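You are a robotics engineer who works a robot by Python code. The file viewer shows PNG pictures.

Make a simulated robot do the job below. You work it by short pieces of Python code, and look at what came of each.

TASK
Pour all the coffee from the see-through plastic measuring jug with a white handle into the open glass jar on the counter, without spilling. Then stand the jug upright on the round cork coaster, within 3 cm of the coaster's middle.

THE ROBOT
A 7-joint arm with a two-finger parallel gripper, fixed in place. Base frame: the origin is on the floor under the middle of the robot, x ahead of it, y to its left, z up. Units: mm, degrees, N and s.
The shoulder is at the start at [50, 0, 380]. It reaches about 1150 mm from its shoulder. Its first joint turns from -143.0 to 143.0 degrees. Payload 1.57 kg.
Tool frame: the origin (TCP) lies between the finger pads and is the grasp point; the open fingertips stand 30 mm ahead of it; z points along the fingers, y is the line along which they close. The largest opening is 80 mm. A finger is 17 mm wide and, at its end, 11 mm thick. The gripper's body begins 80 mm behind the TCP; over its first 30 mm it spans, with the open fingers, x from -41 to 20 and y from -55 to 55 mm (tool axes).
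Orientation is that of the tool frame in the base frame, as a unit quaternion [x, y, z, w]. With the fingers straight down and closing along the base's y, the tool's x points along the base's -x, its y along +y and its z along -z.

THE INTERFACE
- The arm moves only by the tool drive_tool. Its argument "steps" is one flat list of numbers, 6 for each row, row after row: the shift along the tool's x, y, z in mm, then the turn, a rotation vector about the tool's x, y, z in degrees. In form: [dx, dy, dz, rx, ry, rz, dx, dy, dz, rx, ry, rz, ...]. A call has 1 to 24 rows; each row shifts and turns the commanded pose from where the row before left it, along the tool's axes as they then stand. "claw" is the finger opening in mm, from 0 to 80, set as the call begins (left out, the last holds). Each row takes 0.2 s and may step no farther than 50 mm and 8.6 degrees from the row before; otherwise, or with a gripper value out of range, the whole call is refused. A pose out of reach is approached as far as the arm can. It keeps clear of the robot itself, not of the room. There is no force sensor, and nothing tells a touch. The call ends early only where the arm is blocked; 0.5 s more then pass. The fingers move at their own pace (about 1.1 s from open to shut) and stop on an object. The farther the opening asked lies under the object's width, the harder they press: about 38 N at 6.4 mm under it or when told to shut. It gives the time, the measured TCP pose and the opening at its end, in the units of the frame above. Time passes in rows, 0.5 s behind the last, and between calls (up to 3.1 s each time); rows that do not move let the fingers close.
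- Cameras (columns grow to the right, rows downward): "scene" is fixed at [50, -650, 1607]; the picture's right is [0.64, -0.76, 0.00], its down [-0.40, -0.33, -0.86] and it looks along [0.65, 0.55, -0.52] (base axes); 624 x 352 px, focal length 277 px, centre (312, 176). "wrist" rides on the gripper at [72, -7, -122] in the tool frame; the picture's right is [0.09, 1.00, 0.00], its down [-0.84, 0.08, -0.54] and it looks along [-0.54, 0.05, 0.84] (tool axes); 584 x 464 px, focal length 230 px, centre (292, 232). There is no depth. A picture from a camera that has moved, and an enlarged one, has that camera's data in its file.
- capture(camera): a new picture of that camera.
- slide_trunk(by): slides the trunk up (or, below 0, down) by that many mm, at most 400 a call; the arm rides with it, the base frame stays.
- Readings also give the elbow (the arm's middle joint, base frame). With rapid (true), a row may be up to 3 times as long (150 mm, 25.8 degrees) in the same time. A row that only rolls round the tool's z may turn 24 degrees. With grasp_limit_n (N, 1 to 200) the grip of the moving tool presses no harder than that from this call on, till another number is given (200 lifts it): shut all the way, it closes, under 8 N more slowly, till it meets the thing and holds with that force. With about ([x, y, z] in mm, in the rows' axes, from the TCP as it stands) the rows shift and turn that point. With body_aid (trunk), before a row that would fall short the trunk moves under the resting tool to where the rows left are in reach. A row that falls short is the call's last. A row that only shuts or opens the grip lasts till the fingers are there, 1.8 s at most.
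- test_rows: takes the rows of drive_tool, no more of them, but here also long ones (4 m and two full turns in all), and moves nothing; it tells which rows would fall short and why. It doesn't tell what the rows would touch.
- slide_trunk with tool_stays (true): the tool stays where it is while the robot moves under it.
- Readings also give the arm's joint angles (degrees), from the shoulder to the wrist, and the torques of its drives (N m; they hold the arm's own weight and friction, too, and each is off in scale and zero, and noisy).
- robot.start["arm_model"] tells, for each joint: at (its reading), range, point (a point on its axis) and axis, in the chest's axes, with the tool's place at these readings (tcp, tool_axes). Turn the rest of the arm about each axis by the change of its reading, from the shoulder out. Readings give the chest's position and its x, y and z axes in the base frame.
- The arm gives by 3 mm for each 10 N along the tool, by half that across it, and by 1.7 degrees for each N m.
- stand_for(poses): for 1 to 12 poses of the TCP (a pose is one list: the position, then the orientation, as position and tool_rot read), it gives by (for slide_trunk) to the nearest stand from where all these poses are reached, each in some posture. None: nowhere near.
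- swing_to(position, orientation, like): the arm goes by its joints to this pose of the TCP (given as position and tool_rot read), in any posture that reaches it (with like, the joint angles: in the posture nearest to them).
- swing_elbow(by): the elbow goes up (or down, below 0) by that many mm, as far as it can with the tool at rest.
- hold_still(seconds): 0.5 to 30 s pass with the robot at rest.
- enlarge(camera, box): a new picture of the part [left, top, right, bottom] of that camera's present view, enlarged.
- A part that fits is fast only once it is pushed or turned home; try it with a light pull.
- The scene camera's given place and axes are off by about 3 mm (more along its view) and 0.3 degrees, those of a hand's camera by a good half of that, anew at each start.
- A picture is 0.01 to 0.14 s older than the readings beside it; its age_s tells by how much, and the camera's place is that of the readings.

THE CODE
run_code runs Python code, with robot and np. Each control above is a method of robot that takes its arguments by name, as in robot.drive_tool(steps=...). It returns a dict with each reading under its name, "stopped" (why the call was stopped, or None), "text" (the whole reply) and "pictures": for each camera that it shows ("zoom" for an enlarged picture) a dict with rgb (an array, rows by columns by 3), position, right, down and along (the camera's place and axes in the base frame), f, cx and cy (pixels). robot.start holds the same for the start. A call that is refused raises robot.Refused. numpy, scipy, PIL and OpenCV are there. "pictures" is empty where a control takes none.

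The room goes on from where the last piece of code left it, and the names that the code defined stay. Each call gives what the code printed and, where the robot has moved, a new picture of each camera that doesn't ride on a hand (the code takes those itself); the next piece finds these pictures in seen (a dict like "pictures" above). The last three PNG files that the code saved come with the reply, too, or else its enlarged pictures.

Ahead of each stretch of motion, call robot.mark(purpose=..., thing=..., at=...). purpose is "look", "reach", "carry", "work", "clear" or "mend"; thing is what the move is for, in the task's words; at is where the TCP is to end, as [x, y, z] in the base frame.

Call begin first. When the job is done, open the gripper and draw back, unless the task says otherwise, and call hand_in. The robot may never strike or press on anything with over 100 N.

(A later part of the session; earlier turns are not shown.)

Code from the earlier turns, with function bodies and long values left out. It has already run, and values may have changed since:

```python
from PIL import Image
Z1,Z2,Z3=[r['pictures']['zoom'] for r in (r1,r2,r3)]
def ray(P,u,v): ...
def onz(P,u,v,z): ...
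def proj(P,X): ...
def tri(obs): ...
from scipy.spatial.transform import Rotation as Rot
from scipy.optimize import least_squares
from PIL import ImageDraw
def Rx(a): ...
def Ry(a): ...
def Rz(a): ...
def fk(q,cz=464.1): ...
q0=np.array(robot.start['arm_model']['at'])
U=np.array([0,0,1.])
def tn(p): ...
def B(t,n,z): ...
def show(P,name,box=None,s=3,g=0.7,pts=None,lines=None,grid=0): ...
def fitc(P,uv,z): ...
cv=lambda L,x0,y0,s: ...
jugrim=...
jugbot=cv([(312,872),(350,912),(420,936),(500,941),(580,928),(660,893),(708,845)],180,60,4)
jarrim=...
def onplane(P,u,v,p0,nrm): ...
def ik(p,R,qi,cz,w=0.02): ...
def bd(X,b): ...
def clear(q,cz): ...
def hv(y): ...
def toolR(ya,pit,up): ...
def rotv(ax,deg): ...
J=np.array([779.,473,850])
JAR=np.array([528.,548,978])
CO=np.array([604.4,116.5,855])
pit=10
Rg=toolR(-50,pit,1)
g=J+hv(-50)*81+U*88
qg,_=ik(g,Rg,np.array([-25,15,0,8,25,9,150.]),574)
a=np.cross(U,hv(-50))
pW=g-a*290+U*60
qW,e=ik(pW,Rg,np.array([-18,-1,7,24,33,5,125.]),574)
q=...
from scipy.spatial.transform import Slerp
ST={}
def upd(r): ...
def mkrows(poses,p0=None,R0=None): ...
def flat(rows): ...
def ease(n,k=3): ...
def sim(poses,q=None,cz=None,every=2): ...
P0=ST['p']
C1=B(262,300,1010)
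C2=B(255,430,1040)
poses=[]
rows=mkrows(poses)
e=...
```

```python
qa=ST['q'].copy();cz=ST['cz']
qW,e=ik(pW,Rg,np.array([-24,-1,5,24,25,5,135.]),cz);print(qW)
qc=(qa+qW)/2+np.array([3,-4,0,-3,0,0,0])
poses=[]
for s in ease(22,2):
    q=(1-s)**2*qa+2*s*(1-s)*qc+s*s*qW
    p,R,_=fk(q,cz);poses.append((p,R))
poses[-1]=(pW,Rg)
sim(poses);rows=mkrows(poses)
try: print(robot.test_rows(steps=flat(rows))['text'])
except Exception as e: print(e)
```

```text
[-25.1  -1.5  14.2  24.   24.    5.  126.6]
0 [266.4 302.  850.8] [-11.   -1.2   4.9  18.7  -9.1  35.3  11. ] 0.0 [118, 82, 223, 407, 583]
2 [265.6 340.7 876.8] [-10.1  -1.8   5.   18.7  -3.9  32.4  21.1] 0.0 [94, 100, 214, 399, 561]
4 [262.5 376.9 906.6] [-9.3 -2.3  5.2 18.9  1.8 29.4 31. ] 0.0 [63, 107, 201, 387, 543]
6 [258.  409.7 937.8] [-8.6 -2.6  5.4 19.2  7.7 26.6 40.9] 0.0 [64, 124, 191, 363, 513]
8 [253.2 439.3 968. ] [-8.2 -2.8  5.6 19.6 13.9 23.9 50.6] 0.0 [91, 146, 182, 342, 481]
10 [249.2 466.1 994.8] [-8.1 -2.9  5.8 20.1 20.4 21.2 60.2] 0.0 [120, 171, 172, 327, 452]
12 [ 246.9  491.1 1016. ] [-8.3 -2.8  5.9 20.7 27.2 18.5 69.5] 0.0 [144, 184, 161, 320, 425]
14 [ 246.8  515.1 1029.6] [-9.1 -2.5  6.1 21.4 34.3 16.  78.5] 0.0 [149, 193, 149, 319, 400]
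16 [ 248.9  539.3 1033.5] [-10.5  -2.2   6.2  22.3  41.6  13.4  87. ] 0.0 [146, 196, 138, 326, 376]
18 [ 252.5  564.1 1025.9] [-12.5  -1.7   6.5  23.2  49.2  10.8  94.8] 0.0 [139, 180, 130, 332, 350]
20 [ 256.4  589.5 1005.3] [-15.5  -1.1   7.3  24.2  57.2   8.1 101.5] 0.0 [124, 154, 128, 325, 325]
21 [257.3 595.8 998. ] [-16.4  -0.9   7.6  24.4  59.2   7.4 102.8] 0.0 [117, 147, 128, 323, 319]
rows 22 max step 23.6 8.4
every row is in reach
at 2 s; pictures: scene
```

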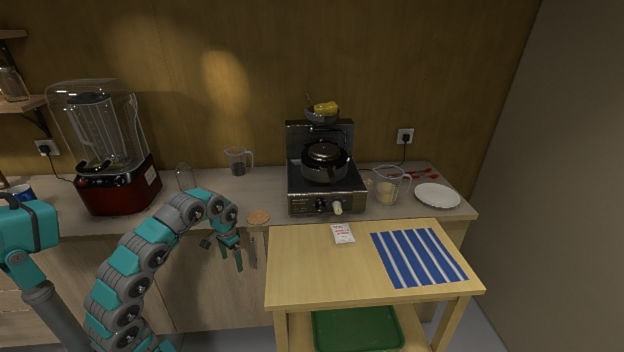

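```python
upd(robot.drive_tool(steps=flat(rows),claw=26))
print(np.degrees(Rot.from_matrix(ST['R'].T@Rg).as_rotvec()),pW-ST['p'])
W1=robot.capture(camera="wrist")['pictures']['wrist']
show(W1,'a.png',s=2,grid=50)
```

```text
t 6.7 stopped None p [609.3 226.1 997.7] tn [256.4 597.2 997.7] gap 26.4 q [-19.   -1.1   9.6  24.4  51.9   6.5 106.6] cz 571.3 tau [-0.17, -6.78, -1.14, -4.35, 0.51, -1.36, -0.04]
[ 0.2 -0.2  0.2] [-0.4 -1.6  0.3]
at 7 s; pictures: scene, a.png
```

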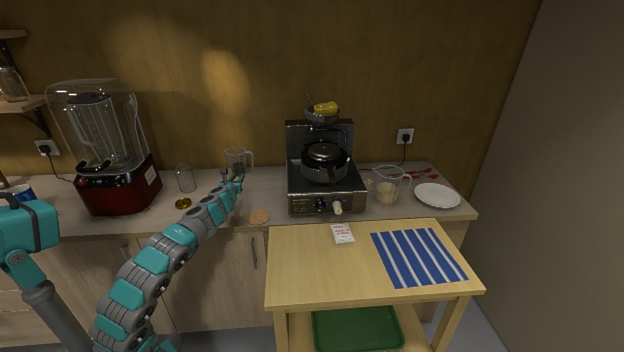

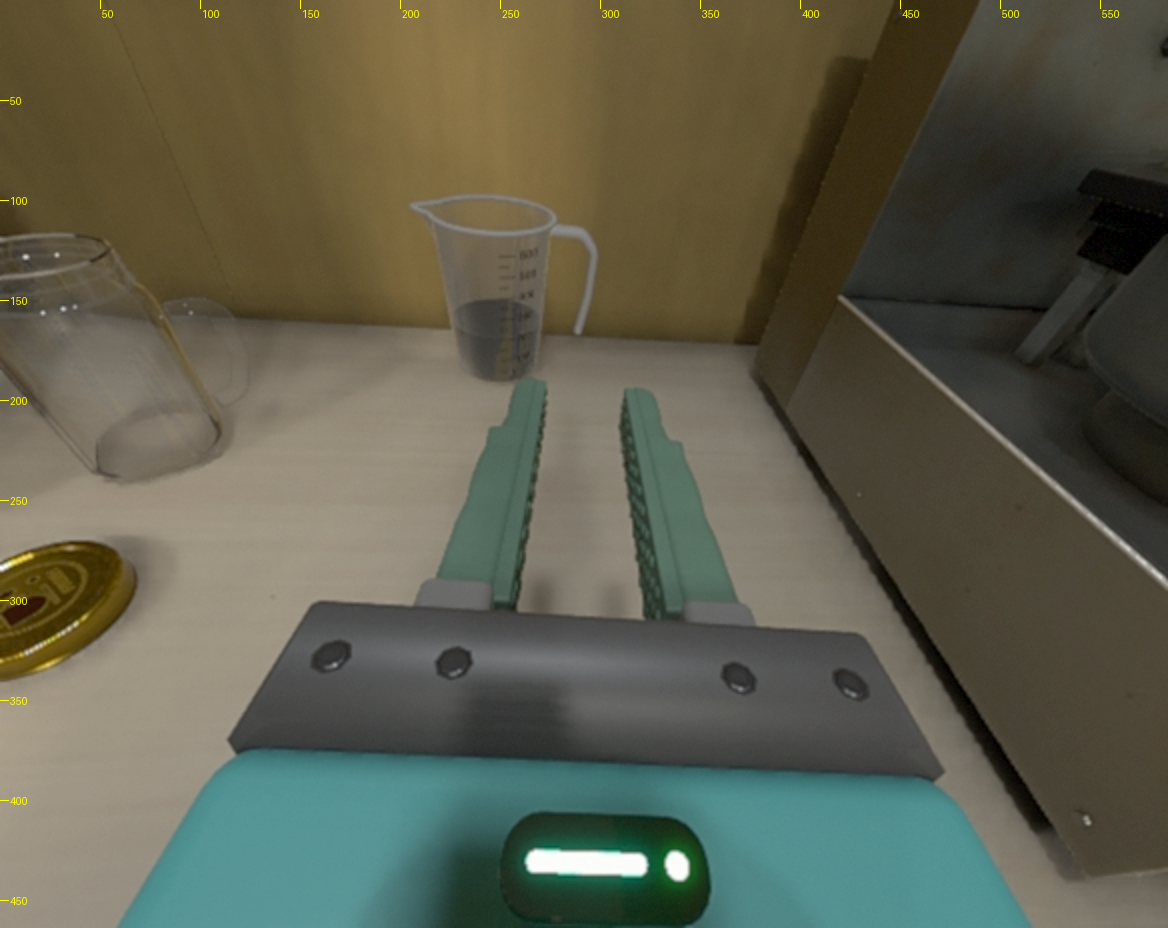

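```python
E=lambda cam,box: robot.enlarge(camera=cam,box=box)['pictures']['zoom']
W1a=E('wrist',[190,90,320,195]);W1b=E('wrist',[0,105,170,245])
show(W1a,'a.png',s=2,grid=50,g=0.9);show(W1b,'b.png',s=2,grid=50,g=0.9)
print(W1a['rgb'].shape,W1b['rgb'].shape)
```

```text
(464, 584, 3) (464, 584, 3)
at 7 s; pictures: a.png, b.png
```

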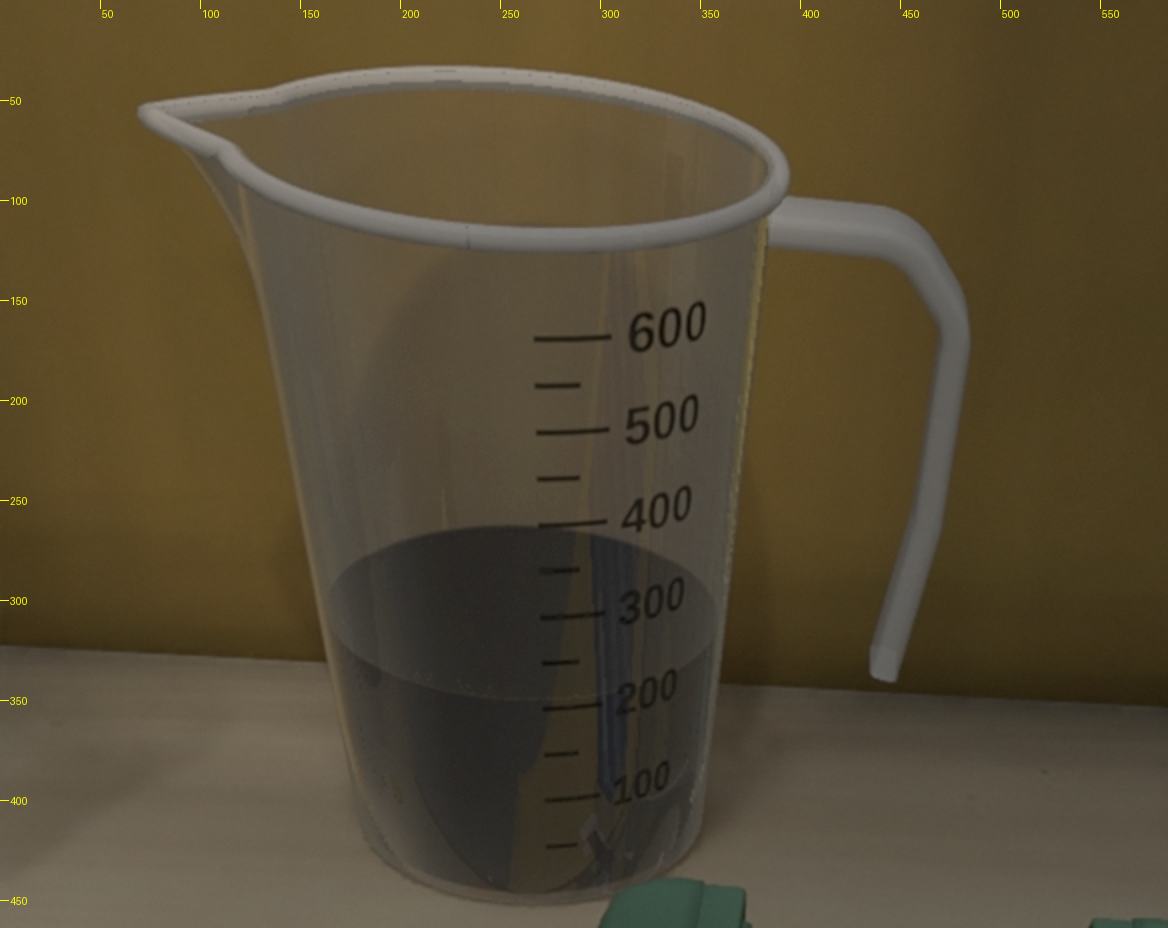

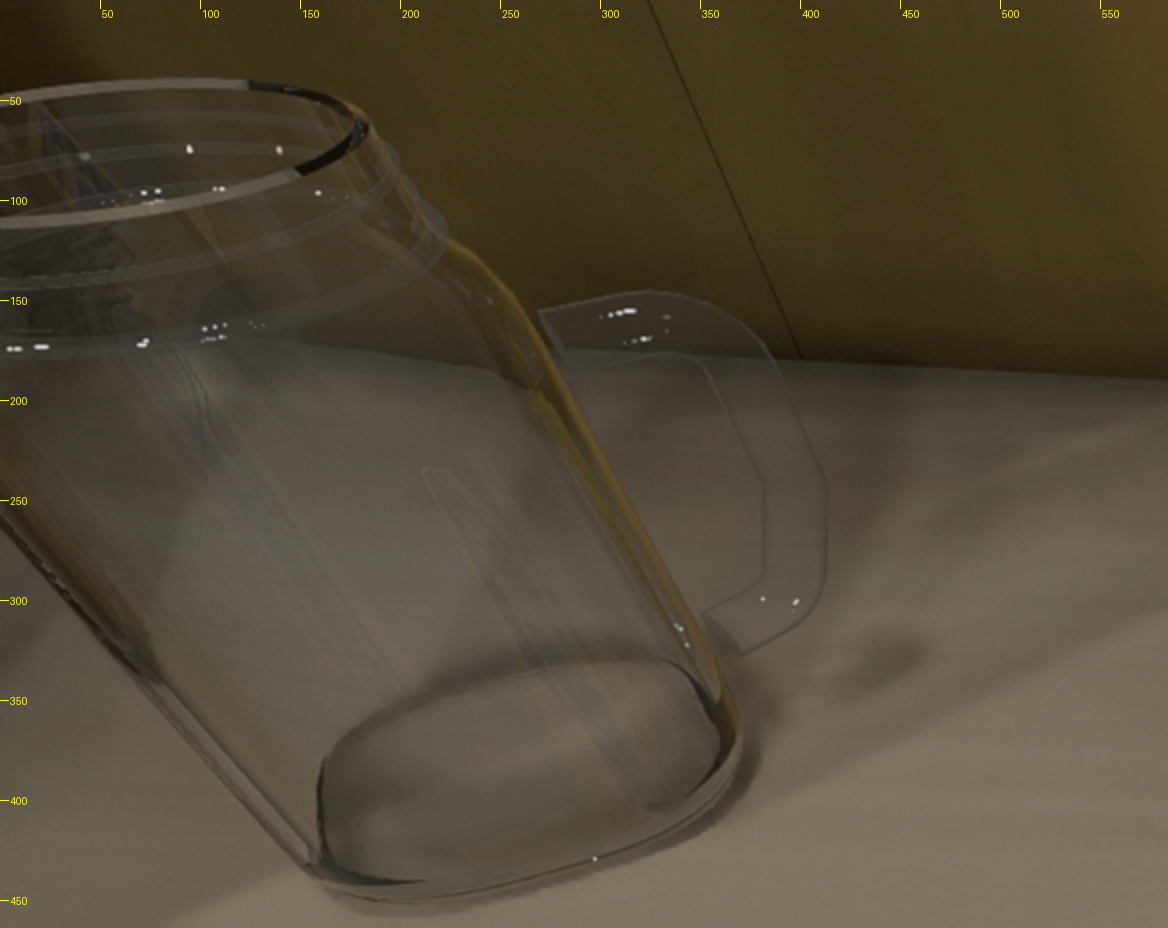

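```python
jugrimW=cv([(300,91),(370,80),(445,76),(540,83),(640,101),(730,130),(779,175),(745,213),(660,234),(560,240),(467,236),(370,220),(290,197)],0,0,2)
jugbotW=cv([(365,838),(400,874),(460,897),(530,905),(590,897),(690,845)],0,0,2)
jarrimW=cv([(10,99),(100,87),(180,83),(250,85),(320,98),(360,128),(340,152),(298,172),(200,198),(100,214),(10,222)],0,0,2)
def fit3(views,x0):
    def f(c):
        return np.concatenate([np.linalg.norm(np.array([onz(P,u,v,c[2]) for u,v in uv])[:,:2]-c[:2],axis=1)-c[3] for P,uv in views])
    r=least_squares(f,x0);return r.x,np.abs(r.fun).max().round(2)
print('jar',fit3([(Z3,jarrim),(W1b,jarrimW)],[528,548,978,31]))
print('jugrim',fit3([(Z2,jugrim),(W1a,jugrimW)],[779,473,983,48]))
print('jugbot',fit3([(Z2,jugbot),(W1a,jugbotW)],[779,473,850,38]))
for z in (975,980,985,990): print(z,fitc(W1a,jugrimW,z),fitc(W1b,jarrimW,z))
for z in (845,850,855,860): print(z,fitc(W1a,jugbotW,z),fitc(Z2,jugbot,z))
print('seam',tri([(W1b,401,179),(Z3,357,84)]))
print('spout',tri([(W1a,74,56.5),(Z2,197.5,112.5)]))
print('handle end',tri([(W1a,441.5,338),(Z2,399,225)]))
print('lid?',W1['position'])
```

```text
jar (array([529.9, 551.9, 976.1,  31.3]), np.float64(0.84))
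jugrim (array([783.4, 474.7, 981.1,  48.3]), np.float64(3.48))
jugbot (array([768.1, 454.3, 862.2,  36.2]), np.float64(2.31))
975 (array([800.2, 490.2,  50.9]), np.float64(1.5024818091448822)) (array([529.9, 555.7,  31.9]), np.float64(0.7031901700639978))
980 (array([788.1, 475.9,  48.7]), np.float64(1.4372132671011997)) (array([529.6, 538.6,  30.5]), np.float64(0.6726432469052135))
985 (array([776.1, 461.7,  46.5]), np.float64(1.3719447252028232)) (array([529.3, 521.5,  29.1]), np.float64(0.6420963237372774))
990 (array([764.1, 447.4,  44.3]), np.float64(1.3066761833281504)) (array([529. , 504.4,  27.7]), np.float64(0.6115494007615432))
845 (array([787. , 474.8,  37.5]), np.float64(0.6445041536450447)) (array([783.9, 480.3,  37.6]), np.float64(0.5844459305941356))
850 (array([781.6, 468.4,  36.8]), np.float64(0.6313563746226336)) (array([779.1, 472.9,  37.4]), np.float64(0.580610983280792))
855 (array([776.2, 462. ,  36. ]), np.float64(0.6182085947426046)) (array([774.3, 465.5,  37.1]), np.float64(0.576776036110715))
860 (array([770.8, 455.7,  35.3]), np.float64(0.6050608150939851)) (array([769.5, 458.1,  36.9]), np.float64(0.5729410890221516))
seam (array([652.7, 736.1, 833.1]), [array([-0. , -0.2]), array([-0.1,  0.3])])
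spout (array([741.8, 521.5, 981.8]), [array([-8.4, -1.1]), array([3.9, 0. ])])
handle end (array([810.7, 395.6, 903. ]), [array([-0.1, -1.3]), array([0.1, 0.8])])
lid? [ 523.2  162.1 1090.1]
at 7 s; pictures: none, as the robot has not moved
```

```python
c,_=fitc(W1a,jugrimW,980.7);print(c)
sp=onz(W1a,74,56.5,980.7);print(sp,np.degrees(np.arctan2(*(c[:2]-sp[:2])[::-1])),np.linalg.norm(sp[:2]-c[:2]))
seam=onz(W1a,233.5,118,980.7);print('seam',np.degrees(np.arctan2(*(seam[:2]-c[:2])[::-1])))
c3=np.array([c[0],c[1],847])
hW=cv([(775,222),(895,231),(955,320),(927,525),(884,675),(148,113)],0,0,2)
for ya in (-46,-48,-50,-52,-54):
    h=hv(ya);nr=np.cross(U,h)
    print(ya,np.array([((X-c3)@h,X[2]-847) for X in [onplane(W1a,u,v,c3,nr) for u,v in hW]]).tolist().__repr__()[:0],np.array([((X-c3)@h,X[2]-847) for X in [onplane(W1a,u,v,c3,nr) for u,v in hW]]).ravel())
# fingers in the wrist picture
def fing(gap,p=None,R=None):
    p=ST['p'] if p is None else p;R=ST['R'] if R is None else R
    L=[]
    for s in (-1,1):
        L.append([p+R@np.array(x) for x in [(8.5,s*gap/2,-60),(8.5,s*gap/2,30),(8.5,s*(gap/2+11),30),(8.5,s*(gap/2+11),-60)]])
        L.append([p+R@np.array(x) for x in [(8.5,s*gap/2,0),(-8.5,s*gap/2,0)]])
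    return L
W1c=E('wrist',[210,170,380,310])
show(W1c,'a.png',s=2,lines=fing(26.4),g=1)
```

```text
[786.4 473.9  48.4]
[745.7 522.5 980.7] -50.01593405515906 63.440477244784084
seam -138.15034980215955
-46  [ 48.7 125.8  71.  126.   83.9 111.1  82.6  70.6  76.6  36.9 -62.2 134.9]
-48  [ 48.7 126.3  70.9 126.7  83.7 112.1  82.3  71.9  76.4  38.3 -62.7 134.3]
-50  [ 48.8 126.8  70.8 127.4  83.5 113.   82.2  73.1  76.3  39.6 -63.4 133.7]
-52  [ 48.9 127.3  70.9 128.1  83.5 113.9  82.1  74.3  76.3  41.  -64.2 133.1]
-54  [ 49.1 127.8  71.  128.9  83.5 114.9  82.2  75.5  76.4  42.3 -65.1 132.5]
at 7 s; pictures: a.png
```

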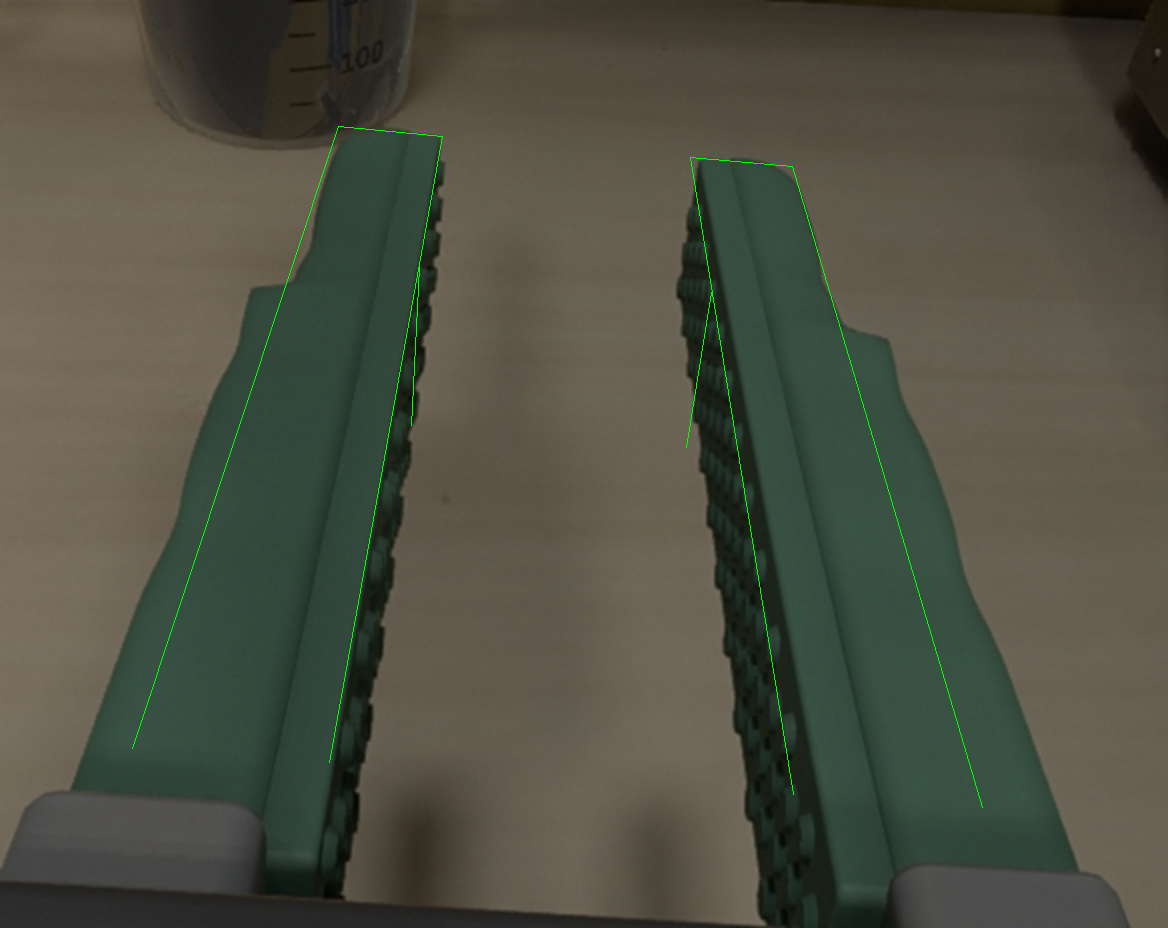

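```python
g=c3+hv(-50)*82.8+U*93
pre=g-Rg[:,2]*75
P0=ST['p'];R0=ST['R']
poses=[(P0+(pre-P0)*s,Slerp([0,1],Rot.from_matrix([R0,Rg]))(s).as_matrix()) for s in ease(10,3)]
sim(poses+[(g,Rg)]);rows=mkrows(poses)
tr=robot.test_rows(steps=flat(mkrows(poses+[(g,Rg)])))['text'];print(tr)
if 'every row' in tr:
    robot.mark(purpose="reach",thing="measuring jug with the white handle",at=[float(x) for x in g])
    upd(robot.drive_tool(steps=flat(rows)))
    print(np.degrees(Rot.from_matrix(ST['R'].T@Rg).as_rotvec()),pre-ST['p'],clear(ST['q'],ST['cz']))
    W2=robot.capture(camera="wrist")['pictures']['wrist']
    show(W2,'a.png',s=2,grid=50,g=0.9)
```

```text
0 [257.3 606.3 995.8] [-19.9  -0.6   9.4  24.1  52.2   6.2 106.5] 0.0 [114, 149, 129, 322, 308]
2 [261.6 652.2 986.5] [-23.1   1.5   9.   22.5  53.1   5.8 106.5] 0.0 [105, 156, 124, 326, 262]
4 [266.8 707.3 975.4] [-25.5   4.3   8.   20.2  54.1   5.9 108.1] 0.0 [94, 154, 119, 331, 207]
6 [272.  762.4 964.2] [-26.    7.3   6.2  17.4  54.4   6.6 112.2] 0.0 [83, 154, 114, 336, 152]
8 [276.3 808.2 954.9] [-24.7  10.1   3.8  14.6  53.2   7.4 118.6] 0.0 [74, 153, 109, 321, 106]
10 [281.8 891.1 940. ] [-22.8  16.2   0.7   7.1  38.4   9.8 141.3] 0.0 [47, 145, 104, 298, 23]
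rows 10 max step 28.2 0.0
rows 11 max step 75.0 0.0
every row is in reach
t 9.8 stopped None p [780.8 362.6 953.2] tn [275.9 815.5 953.2] gap 26.4 q [-22.6  10.5   2.4  14.2  56.    7.8 118.7] cz 572.0 tau [0.16, -12.09, -0.01, -6.87, 0.49, -0.61, 0.01]
[-0.2  0.2 -0.2] [ 2.3  0.4 -0.2] {'counter': 75, 'trolley': 153, 'waffle': 109, 'blender': 319, 'wall': 101}
at 10 s; pictures: scene, a.png
```

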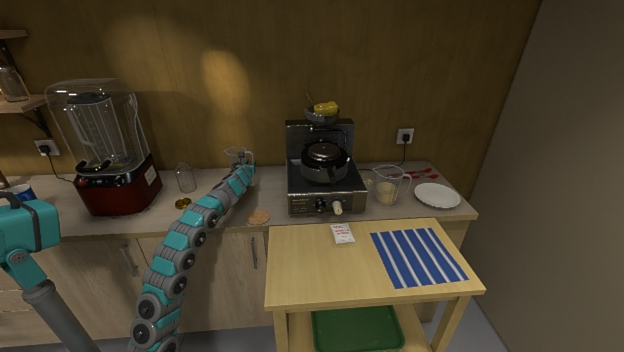

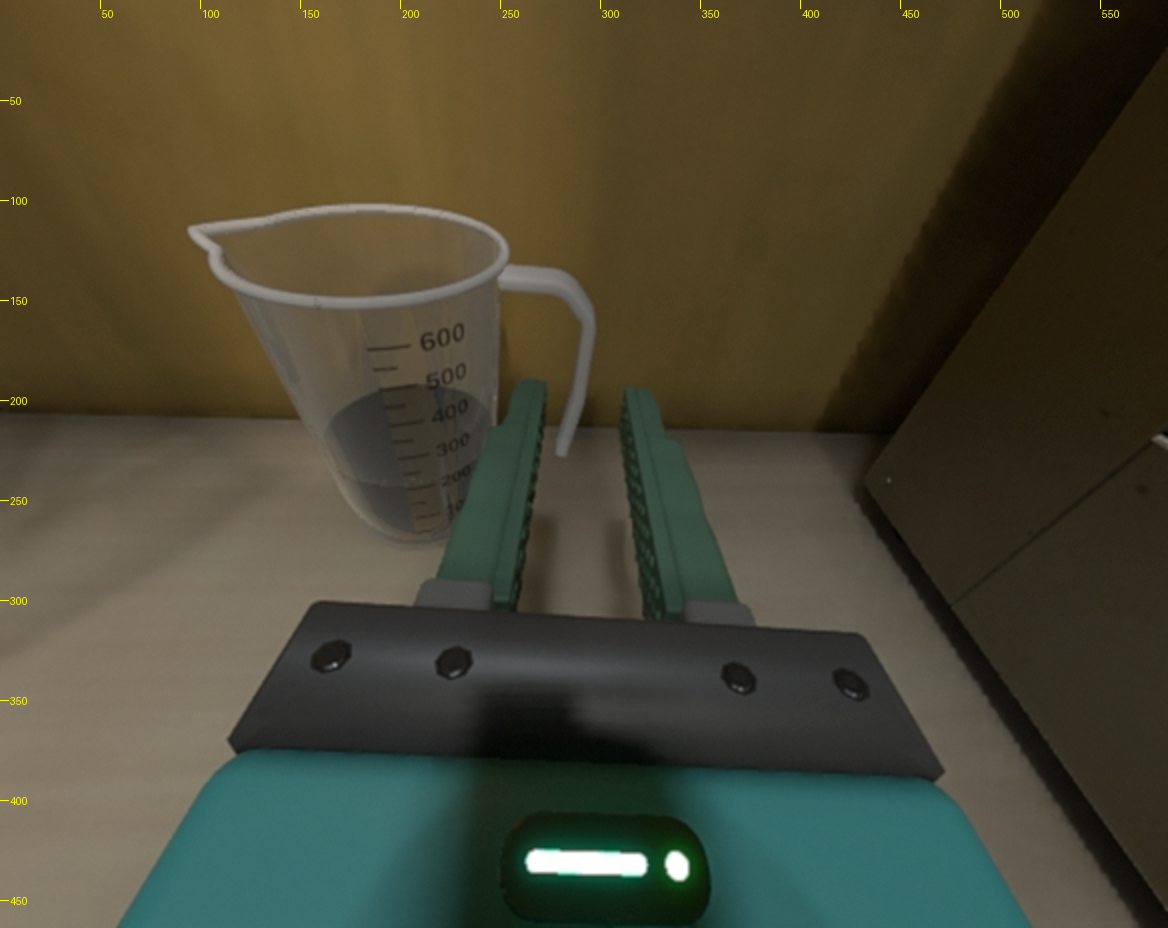

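```python
W2a=E('wrist',[85,90,325,280]);W2b=E('wrist',[220,115,360,240])
show(W2a,'a.png',s=2,grid=50,g=0.9);show(W2b,'b.png',s=2,grid=50,g=0.9)
```

```text
at 10 s; pictures: a.png, b.png
```

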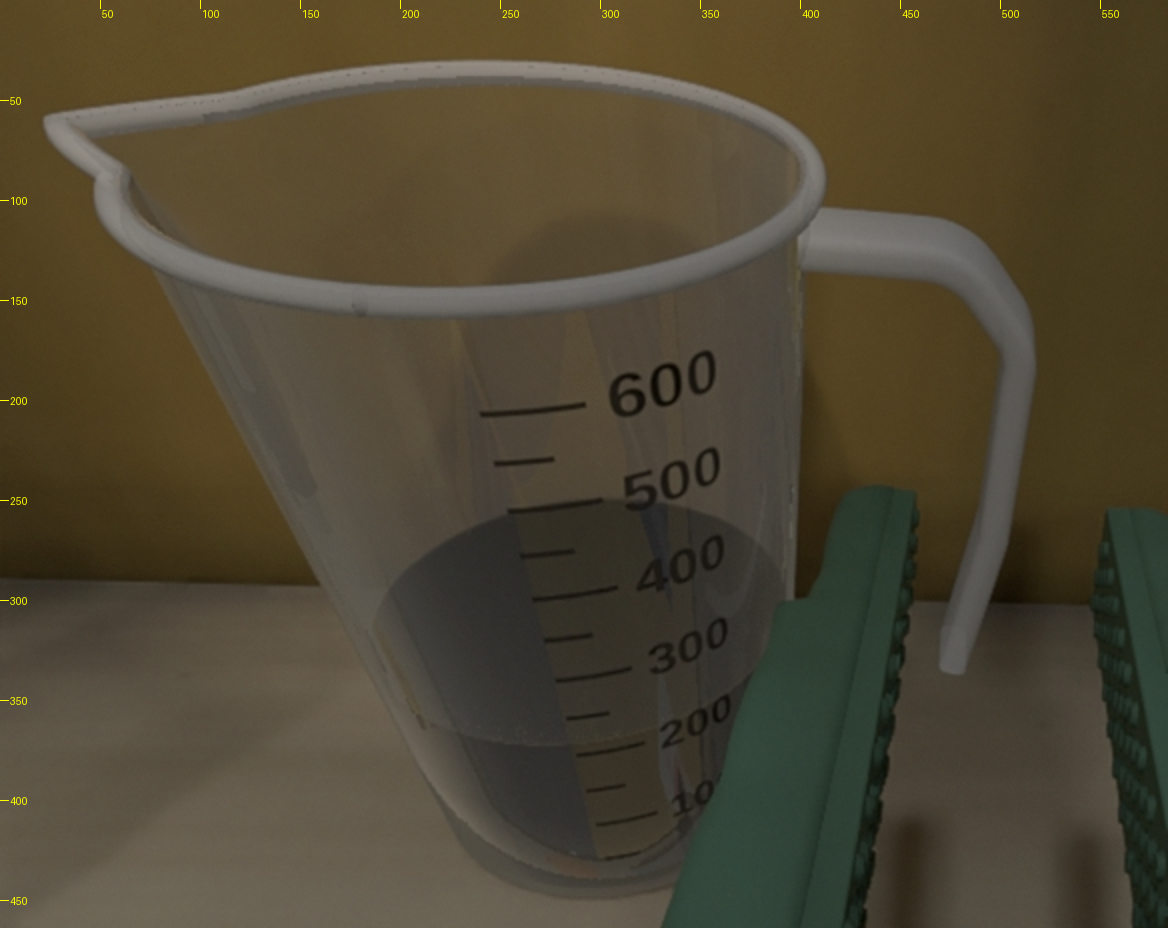

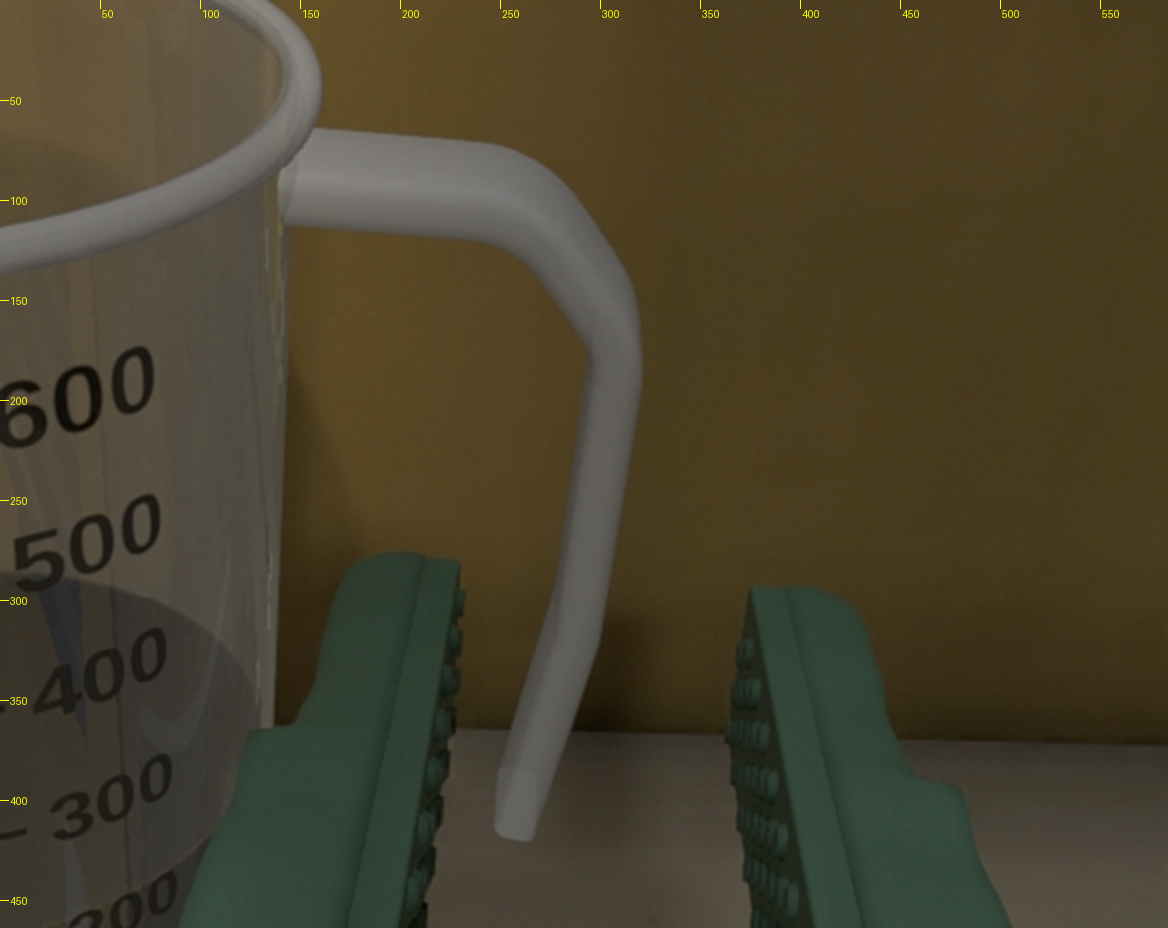

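```python
jugrimW2=cv([(290,94),(380,78),(480,72),(580,77),(680,93),(770,129),(812,180),(785,228),(700,268),(600,291),(480,302),(360,300),(250,285),(160,254),(112,208)],0,0,2)
jugbotW2=cv([(452,828),(485,869),(540,893),(600,899),(660,889)],0,0,2)
cr,e=fit3([(W1a,jugrimW),(W2a,jugrimW2)],[786,473,981,48]);print('rim',cr,e)
print('rim w2+scene',fit3([(Z2,jugrim),(W2a,jugrimW2)],[786,473,981,48]))
print('bot',fit3([(W1a,jugbotW),(W2a,jugbotW2)],[786,473,848,38]))
feat=dict(spout=((148,113),(57,124)),seam=((467,236),(360,303)),m600l=((534,340),(480,414)),m600r=((611,337),(586,405)),m200l=((543,709),(577,755)),m100l=((545,800),(596,825)),hend=((884,679),(953,671)))
F={}
for k,(x,y) in feat.items():
    F[k],e=tri([(W1a,x[0]/2,x[1]/2),(W2a,y[0]/2,y[1]/2)]);print(k,F[k],e,'az',np.degrees(np.arctan2(*(F[k][:2]-cr[:2])[::-1])).round(1),'r',np.linalg.norm(F[k][:2]-cr[:2]).round(1))
c3=np.array([cr[0],cr[1],847]);ya=-50
hW2=cv([(300,177),(490,192),(615,335),(600,480),(578,620),(516,805),(590,370),(640,370),(556,590),(606,590)],0,0,2)
for ya in (-48,-50,-52):
    h=hv(ya);nr=np.cross(U,h)
    print(ya,np.array([((X-c3)@h,X[2]-847) for X in [onplane(W2b,u,v,c3,nr) for u,v in hW2]]).ravel())
print('wall',tn(onz(W2b,350,367,847)))
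```

```text
rim [778.6 462.1 984.2  46.1] 3.21
rim w2+scene (array([787.8, 482.3, 976.8,  50. ]), np.float64(3.81))
bot (array([781.3, 467.4, 850.1,  36.3]), np.float64(0.99))
spout [742.3 516.9 981.8] [array([0.5, 1.9]), array([-1.1, -2.1])] az 123.5 r 65.8
seam [747.3 437.3 981.5] [array([1.1, 2.6]), array([-2.2, -3.2])] az -141.7 r 39.9
m600l [755.5 431.4 965.9] [array([0.9, 1.4]), array([-1.4, -1.6])] az -127.1 r 38.4
m600r [766.8 424.8 966.1] [array([1.2, 1.6]), array([-1.8, -1.8])] az -107.6 r 39.1
m200l [758.3 435.1 896.2] [array([1.2, 0.8]), array([-1.4, -0.8])] az -127.0 r 33.8
m100l [758.9 436.  875.8] [array([1.2, 0.7]), array([-1.4, -0.6])] az -127.1 r 32.7
hend [826.1 407.3 892. ] [array([0.8, 0.1]), array([-0.8, -0.1])] az -49.1 r 72.5
-48 [ 46.8 129.9  65.7 129.9  79.5 115.8  79.4  98.4  78.4  79.2  72.5  49.1
  77.2 111.7  82.6 112.1  75.5  83.3  81.4  83.7]
-50 [ 47.1 130.6  65.7 130.9  79.4 117.2  79.3 100.   78.3  81.1  72.5  51.3
  77.1 113.   82.4 113.5  75.4  85.   81.3  85.6]
-52 [ 47.4 131.2  65.9 131.8  79.4 118.5  79.3 101.6  78.3  83.   72.6  53.5
  77.1 114.4  82.3 114.9  75.5  86.8  81.2  87.5]
wall [312.5 959.2 847. ]
at 10 s; pictures: none, as the robot has not moved
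```

```python
for z in (980,982,984):
  print('z',z)
  for P,uv in ((Z2,jugrim),(W1a,jugrimW),(W2a,jugrimW2)):
    X=np.array([onz(P,u,v,z) for u,v in uv]);c,e=fitc(P,uv,z);print(c,round(e,1))
    if z==982:
        d=X[:,:2]-c[:2];print('   ',np.c_[np.degrees(np.arctan2(d[:,1],d[:,0])),np.linalg.norm(d,axis=1)].ravel())
print(W2a['f'],W2a['cx'],W2a['cy'],W2a['position'],W2['position'])
print(proj(W2,onz(W2a,57/2,62,982))*2, proj(W2,onz(W2a,953/2,671/2,892))*2)
Xs=[np.array([onz(P,u,v,982) for u,v in uv]) for P,uv in ((Z2,jugrim),(W1a,jugrimW),(W2a,jugrimW2))]
im=Image.new('RGB',(800,800),'white');d=ImageDraw.Draw(im)
for X,col in zip(Xs,('red','green','blue')):
    for x in tn(X-[780,470,0]): d.ellipse([400+x[0]*6-4,400-x[1]*6-4,400+x[0]*6+4,400-x[1]*6+4],fill=col)
im.save('a.png')
```

```text
z 980
[782.9 479.   48.5] 0.7
[788.1 475.9  48.7] 1.4
[784.6 471.6  48.6] 0.8
z 982
[780.6 475.4  48.4] 0.7
    [  91.6   48.5   67.7   48.7   41.7   48.5   15.1   48.1  -13.9   47.7
  -38.2   48.2  -65.3   48.9  -90.9   48.7 -113.6   48.5 -138.3   48.2
 -163.3   48.2  174.4   48. ]
[783.3 470.2  47.8] 1.4
    [ 100.2   48.2   80.9   48.2   62.9   48.8   41.3   47.4   15.9   46.4
  -12.1   47.5  -45.6   48.5  -74.9   48.6  -99.4   48.1 -120.4   47.7
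 -138.2   47.8 -157.8   47.2 -177.5   47.5]
[781.9 466.2  47.1] 0.7
    [ 100.2   46.3   81.3   47.3   61.6   47.7   41.1   47.2   17.9   47.1
  -11.4   46.4  -41.6   47.1  -66.    47.5  -88.    47.3 -105.1   47.1
 -122.1   46.8 -138.4   46.8 -154.8   47.1 -173.2   47.2  165.4   47.3]
z 984
[778.3 471.8  48.2] 0.7
[778.5 464.5  47. ] 1.4
[779.2 460.8  45.6] 0.7
559.9 503.7 346.4 [ 697.2  296.8 1044.7] [ 697.2  296.8 1044.7]
[193.4 230.3] [561.6 455. ]
at 10 s; pictures: a.png
```

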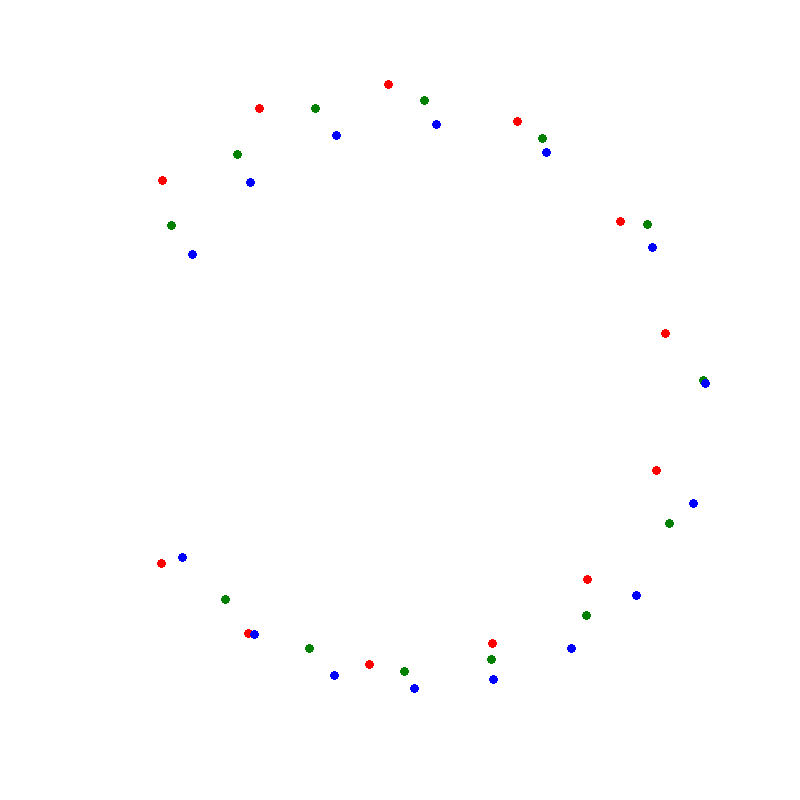

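```python
c,_=fitc(W2a,jugrimW2,980.5);sp=onz(W2a,57/2,62,980.5);print(c,np.degrees(np.arctan2(*(c[:2]-sp[:2])[::-1])))
c3=np.array([c[0],c[1],847]);YA=-49.3;h=hv(YA);nr=np.cross(U,h)
Hs=np.array([((X-c3)@h,X[2]-847) for X in [onplane(W2b,u,v,c3,nr) for u,v in hW2]]);print(Hs.ravel())
rr=np.interp(93,[Hs[4,1],Hs[3,1],Hs[2,1]],[Hs[4,0],Hs[3,0],Hs[2,0]])
g=c3+h*rr+U*93
Rg=rotv(nr,1.9)@toolR(YA,10,1)
print(g,'rel tool',ST['R'].T@(g-ST['p']),Rg[:,0]@h)
P0=ST['p'];R0=ST['R']
def line(p1,R1,n,k=2,p0=None,R0=None):
    p0=ST['p'] if p0 is None else p0;R0=ST['R'] if R0 is None else R0
    return [(p0+(p1-p0)*s,Slerp([0,1],Rot.from_matrix([R0,R1]))(s).as_matrix()) for s in ease(n,k)]
poses=line(g,Rg,7);rows=mkrows(poses);sim(poses,every=10)
tr=robot.test_rows(steps=flat(rows))['text'];print(tr)
if 'every row' in tr:
    upd(robot.drive_tool(steps=flat(rows)))
    print(np.degrees(Rot.from_matrix(ST['R'].T@Rg).as_rotvec()),ST['R'].T@(g-ST['p']),clear(ST['q'],ST['cz']))
    W3=robot.capture(camera="wrist")['pictures']['wrist']
    show(W3,'a.png',s=2,grid=50,g=0.9,lines=fing(26.4))
    show(E('scene',[210,135,270,185]),'b.png',s=2)
```

```text
[783.9 470.2  48.2] -50.10237482563804
[ 48.3 126.6  68.1 126.8  82.6 112.2  82.5  94.   81.4  74.   75.3  42.5
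  80.2 107.8  85.8 108.3  78.4  78.2  84.6  78.7]
[837.7 407.8 940. ] rel tool [-0.2  2.2 73.8] 0.032651476729523475
rows 7 max step 12.3 0.3
0 [276.4 821.5 952.1] [-22.1  11.    1.8  13.7  55.3   7.9 120.7] 0.0 [71, 154, 109, 316, 93]
6 [282.4 887.8 940. ] [-19.2  16.   -1.2   7.4  43.6   9.9 140.4] 0.0 [50, 141, 102, 303, 27]
every row is in reach
t 11.6 stopped None p [840.1 407.2 940.7] tn [284.5 889.2 940.7] gap 26.4 q [-15.4  15.9  -3.4   7.3  46.    9.9 141.1] cz 572.0 tau [-0.91, -14.51, 2.37, -8.79, 0.48, -0.72, 0.03]
[ 0.3 -0.   0.1] [-1.  -2.  -1.3] {'counter': 53, 'trolley': 141, 'waffle': 101, 'blender': 305, 'wall': 29}
at 12 s; pictures: scene, a.png, b.png
```

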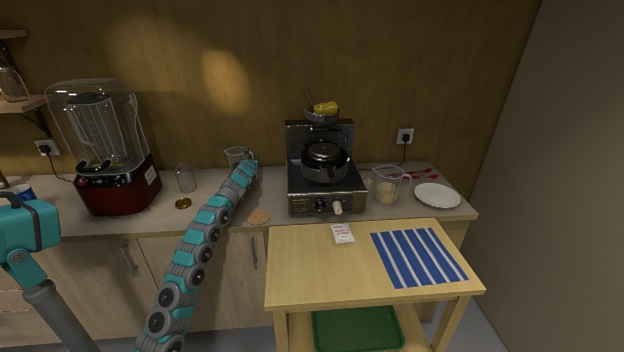

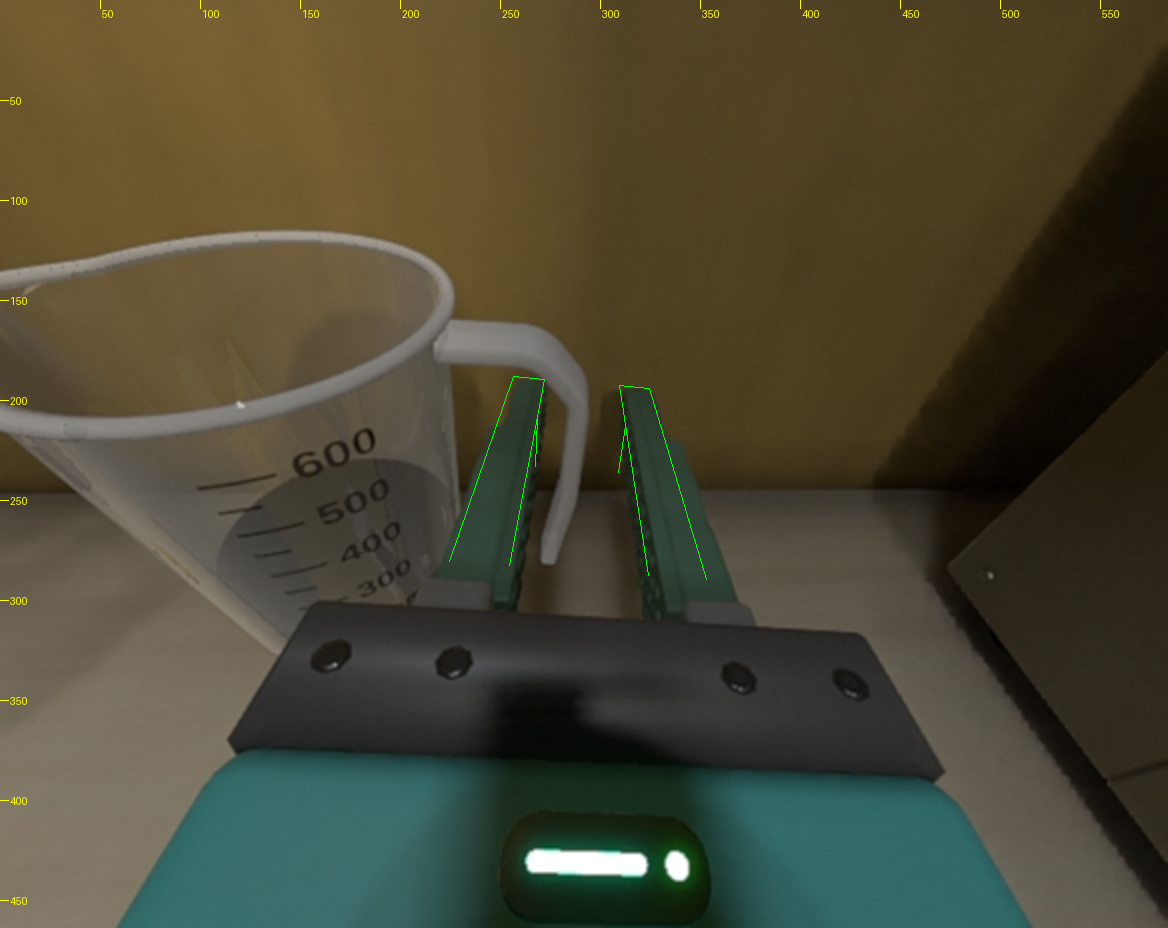

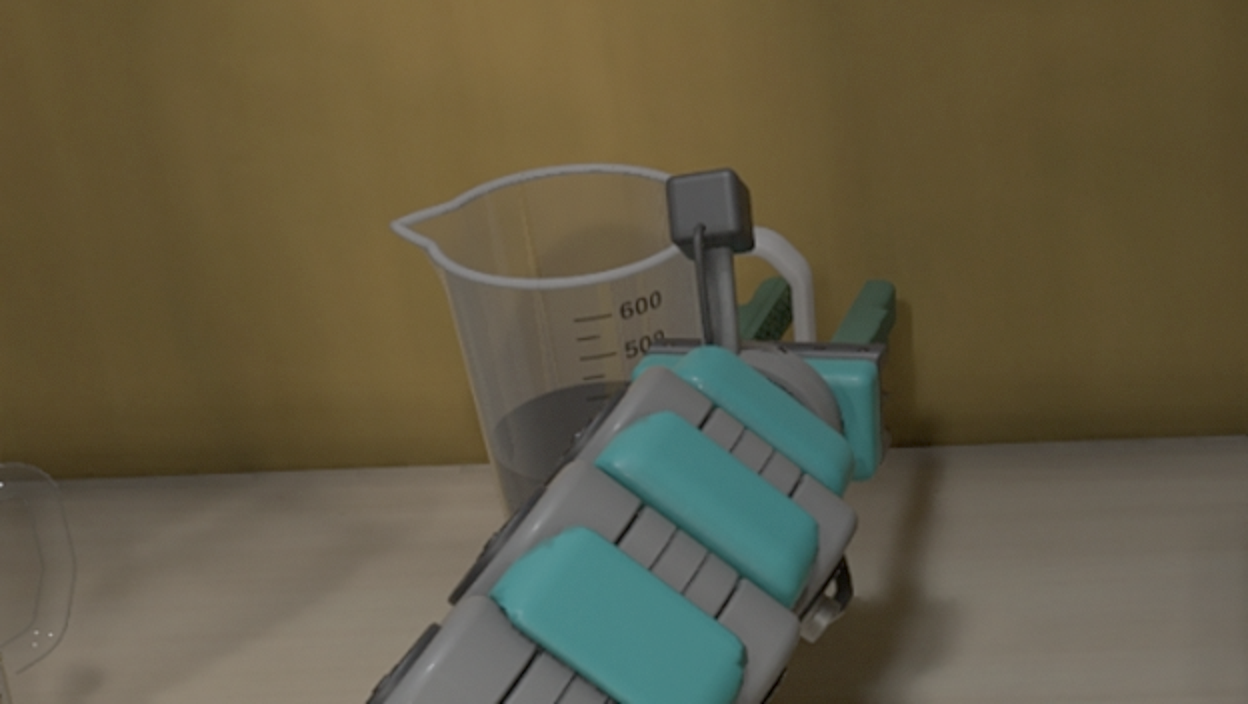

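```python
Pg0,Rg0=ST['p'].copy(),ST['R'].copy()
upd(robot.drive_tool(steps=[0,-1.8,0,0,0,0]+[0]*6*4,claw=0))
W4=robot.capture(camera="wrist")['pictures']['wrist']
W4a=E('wrist',[0,90,340,360])
show(W4a,'a.png',s=2,grid=50,g=0.9)
show(E('scene',[210,135,270,185]),'b.png',s=2)
```

```text
t 12.7 stopped None p [837.2 407.8 942.1] tn [282.  887.5 942.1] gap 3.6 q [-15.6  15.9  -3.3   7.4  46.1   9.9 141.5] cz 572.0 tau [-0.54, -10.46, 1.69, -2.04, 0.12, -0.32, -0.37]
at 13 s; pictures: scene, a.png, b.png
```

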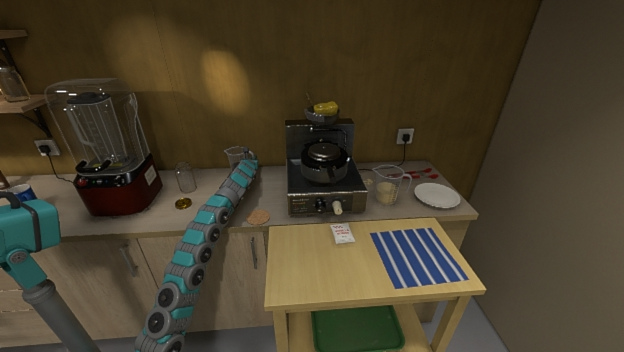

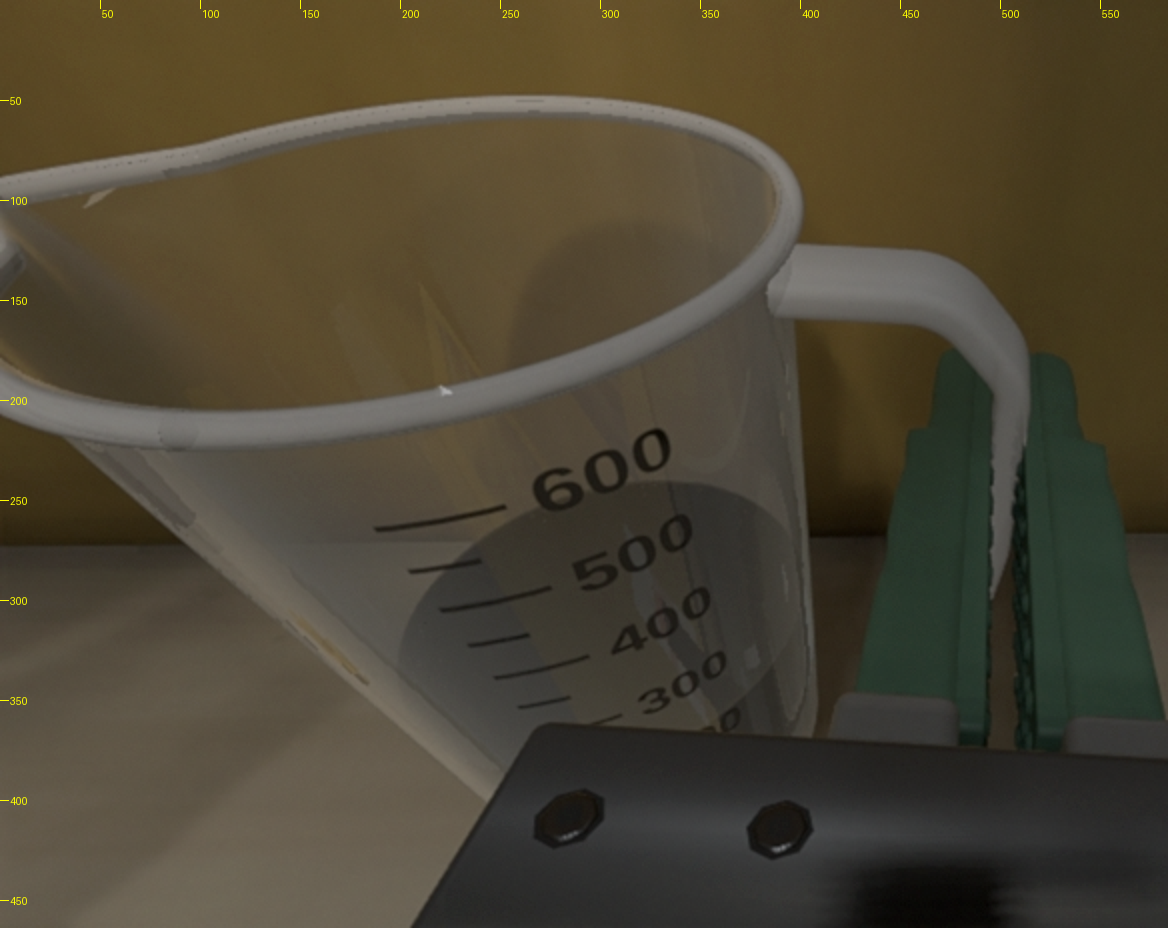

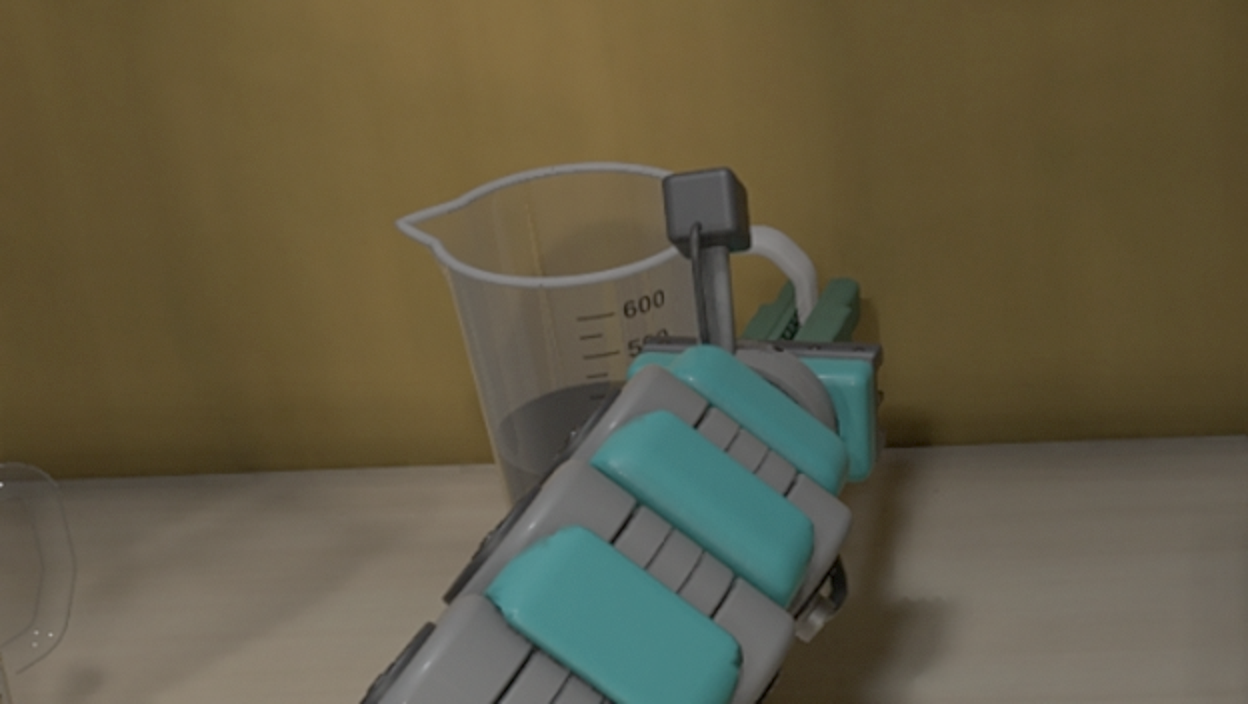

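```python
Pg1,Rg1=ST['p'].copy(),ST['R'].copy()
a=np.cross(U,h)
P0=ST['p'];P1=P0+U*60-a*70-h*10;C=P0+U*45-a*8
poses=[((1-s)**2*P0+2*s*(1-s)*C+s*s*P1,ST['R']) for s in ease(10,3)]
rows=mkrows(poses);sim(poses,every=3)
tr=robot.test_rows(steps=flat(rows))['text'];print(tr)
if 'every row' in tr:
    robot.mark(purpose="carry",thing="measuring jug with the coffee, to the glass jar",at=[620,450,1090])
    upd(robot.drive_tool(steps=flat(rows)))
    W5=robot.capture(camera="wrist")['pictures']['wrist']
    W5a=E('wrist',[0,90,340,360])
    show(W5a,'a.png',s=2,grid=50,g=0.9)
    Z6=E('scene',[200,130,260,185]);show(Z6,'b.png',s=2,grid=50)
```

```text
rows 10 max step 14.1 0.0
0 [282.  886.7 945.8] [-15.7  16.1  -3.3   6.9  44.1  10.2 143.5] 0.0 [51, 142, 103, 305, 28]
3 [279.9 874.  971.6] [-15.4  15.6  -3.2   6.4  41.2  11.2 147.2] 0.0 [67, 152, 105, 307, 40]
6 [274.3 845.5 992.7] [-15.2  13.4  -2.9   8.5  44.6  11.  143.6] 0.0 [101, 172, 110, 309, 69]
9 [ 268.5  818.1 1002.1] [-16.2  11.4  -2.   10.9  48.5  10.4 137.9] 0.0 [121, 185, 116, 311, 96]
every row is in reach
t 15.1 stopped None p [ 777.5  370.  1000.5] tn [ 268.2  818.2 1000.5] gap 3.6 q [-18.3  11.1  -0.8  11.2  46.9  10.1 136.9] cz 572.0 tau [0.04, -16.35, 1.93, -12.65, 0.84, -2.4, 0.19]
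at 15 s; pictures: scene, a.png, b.png
```

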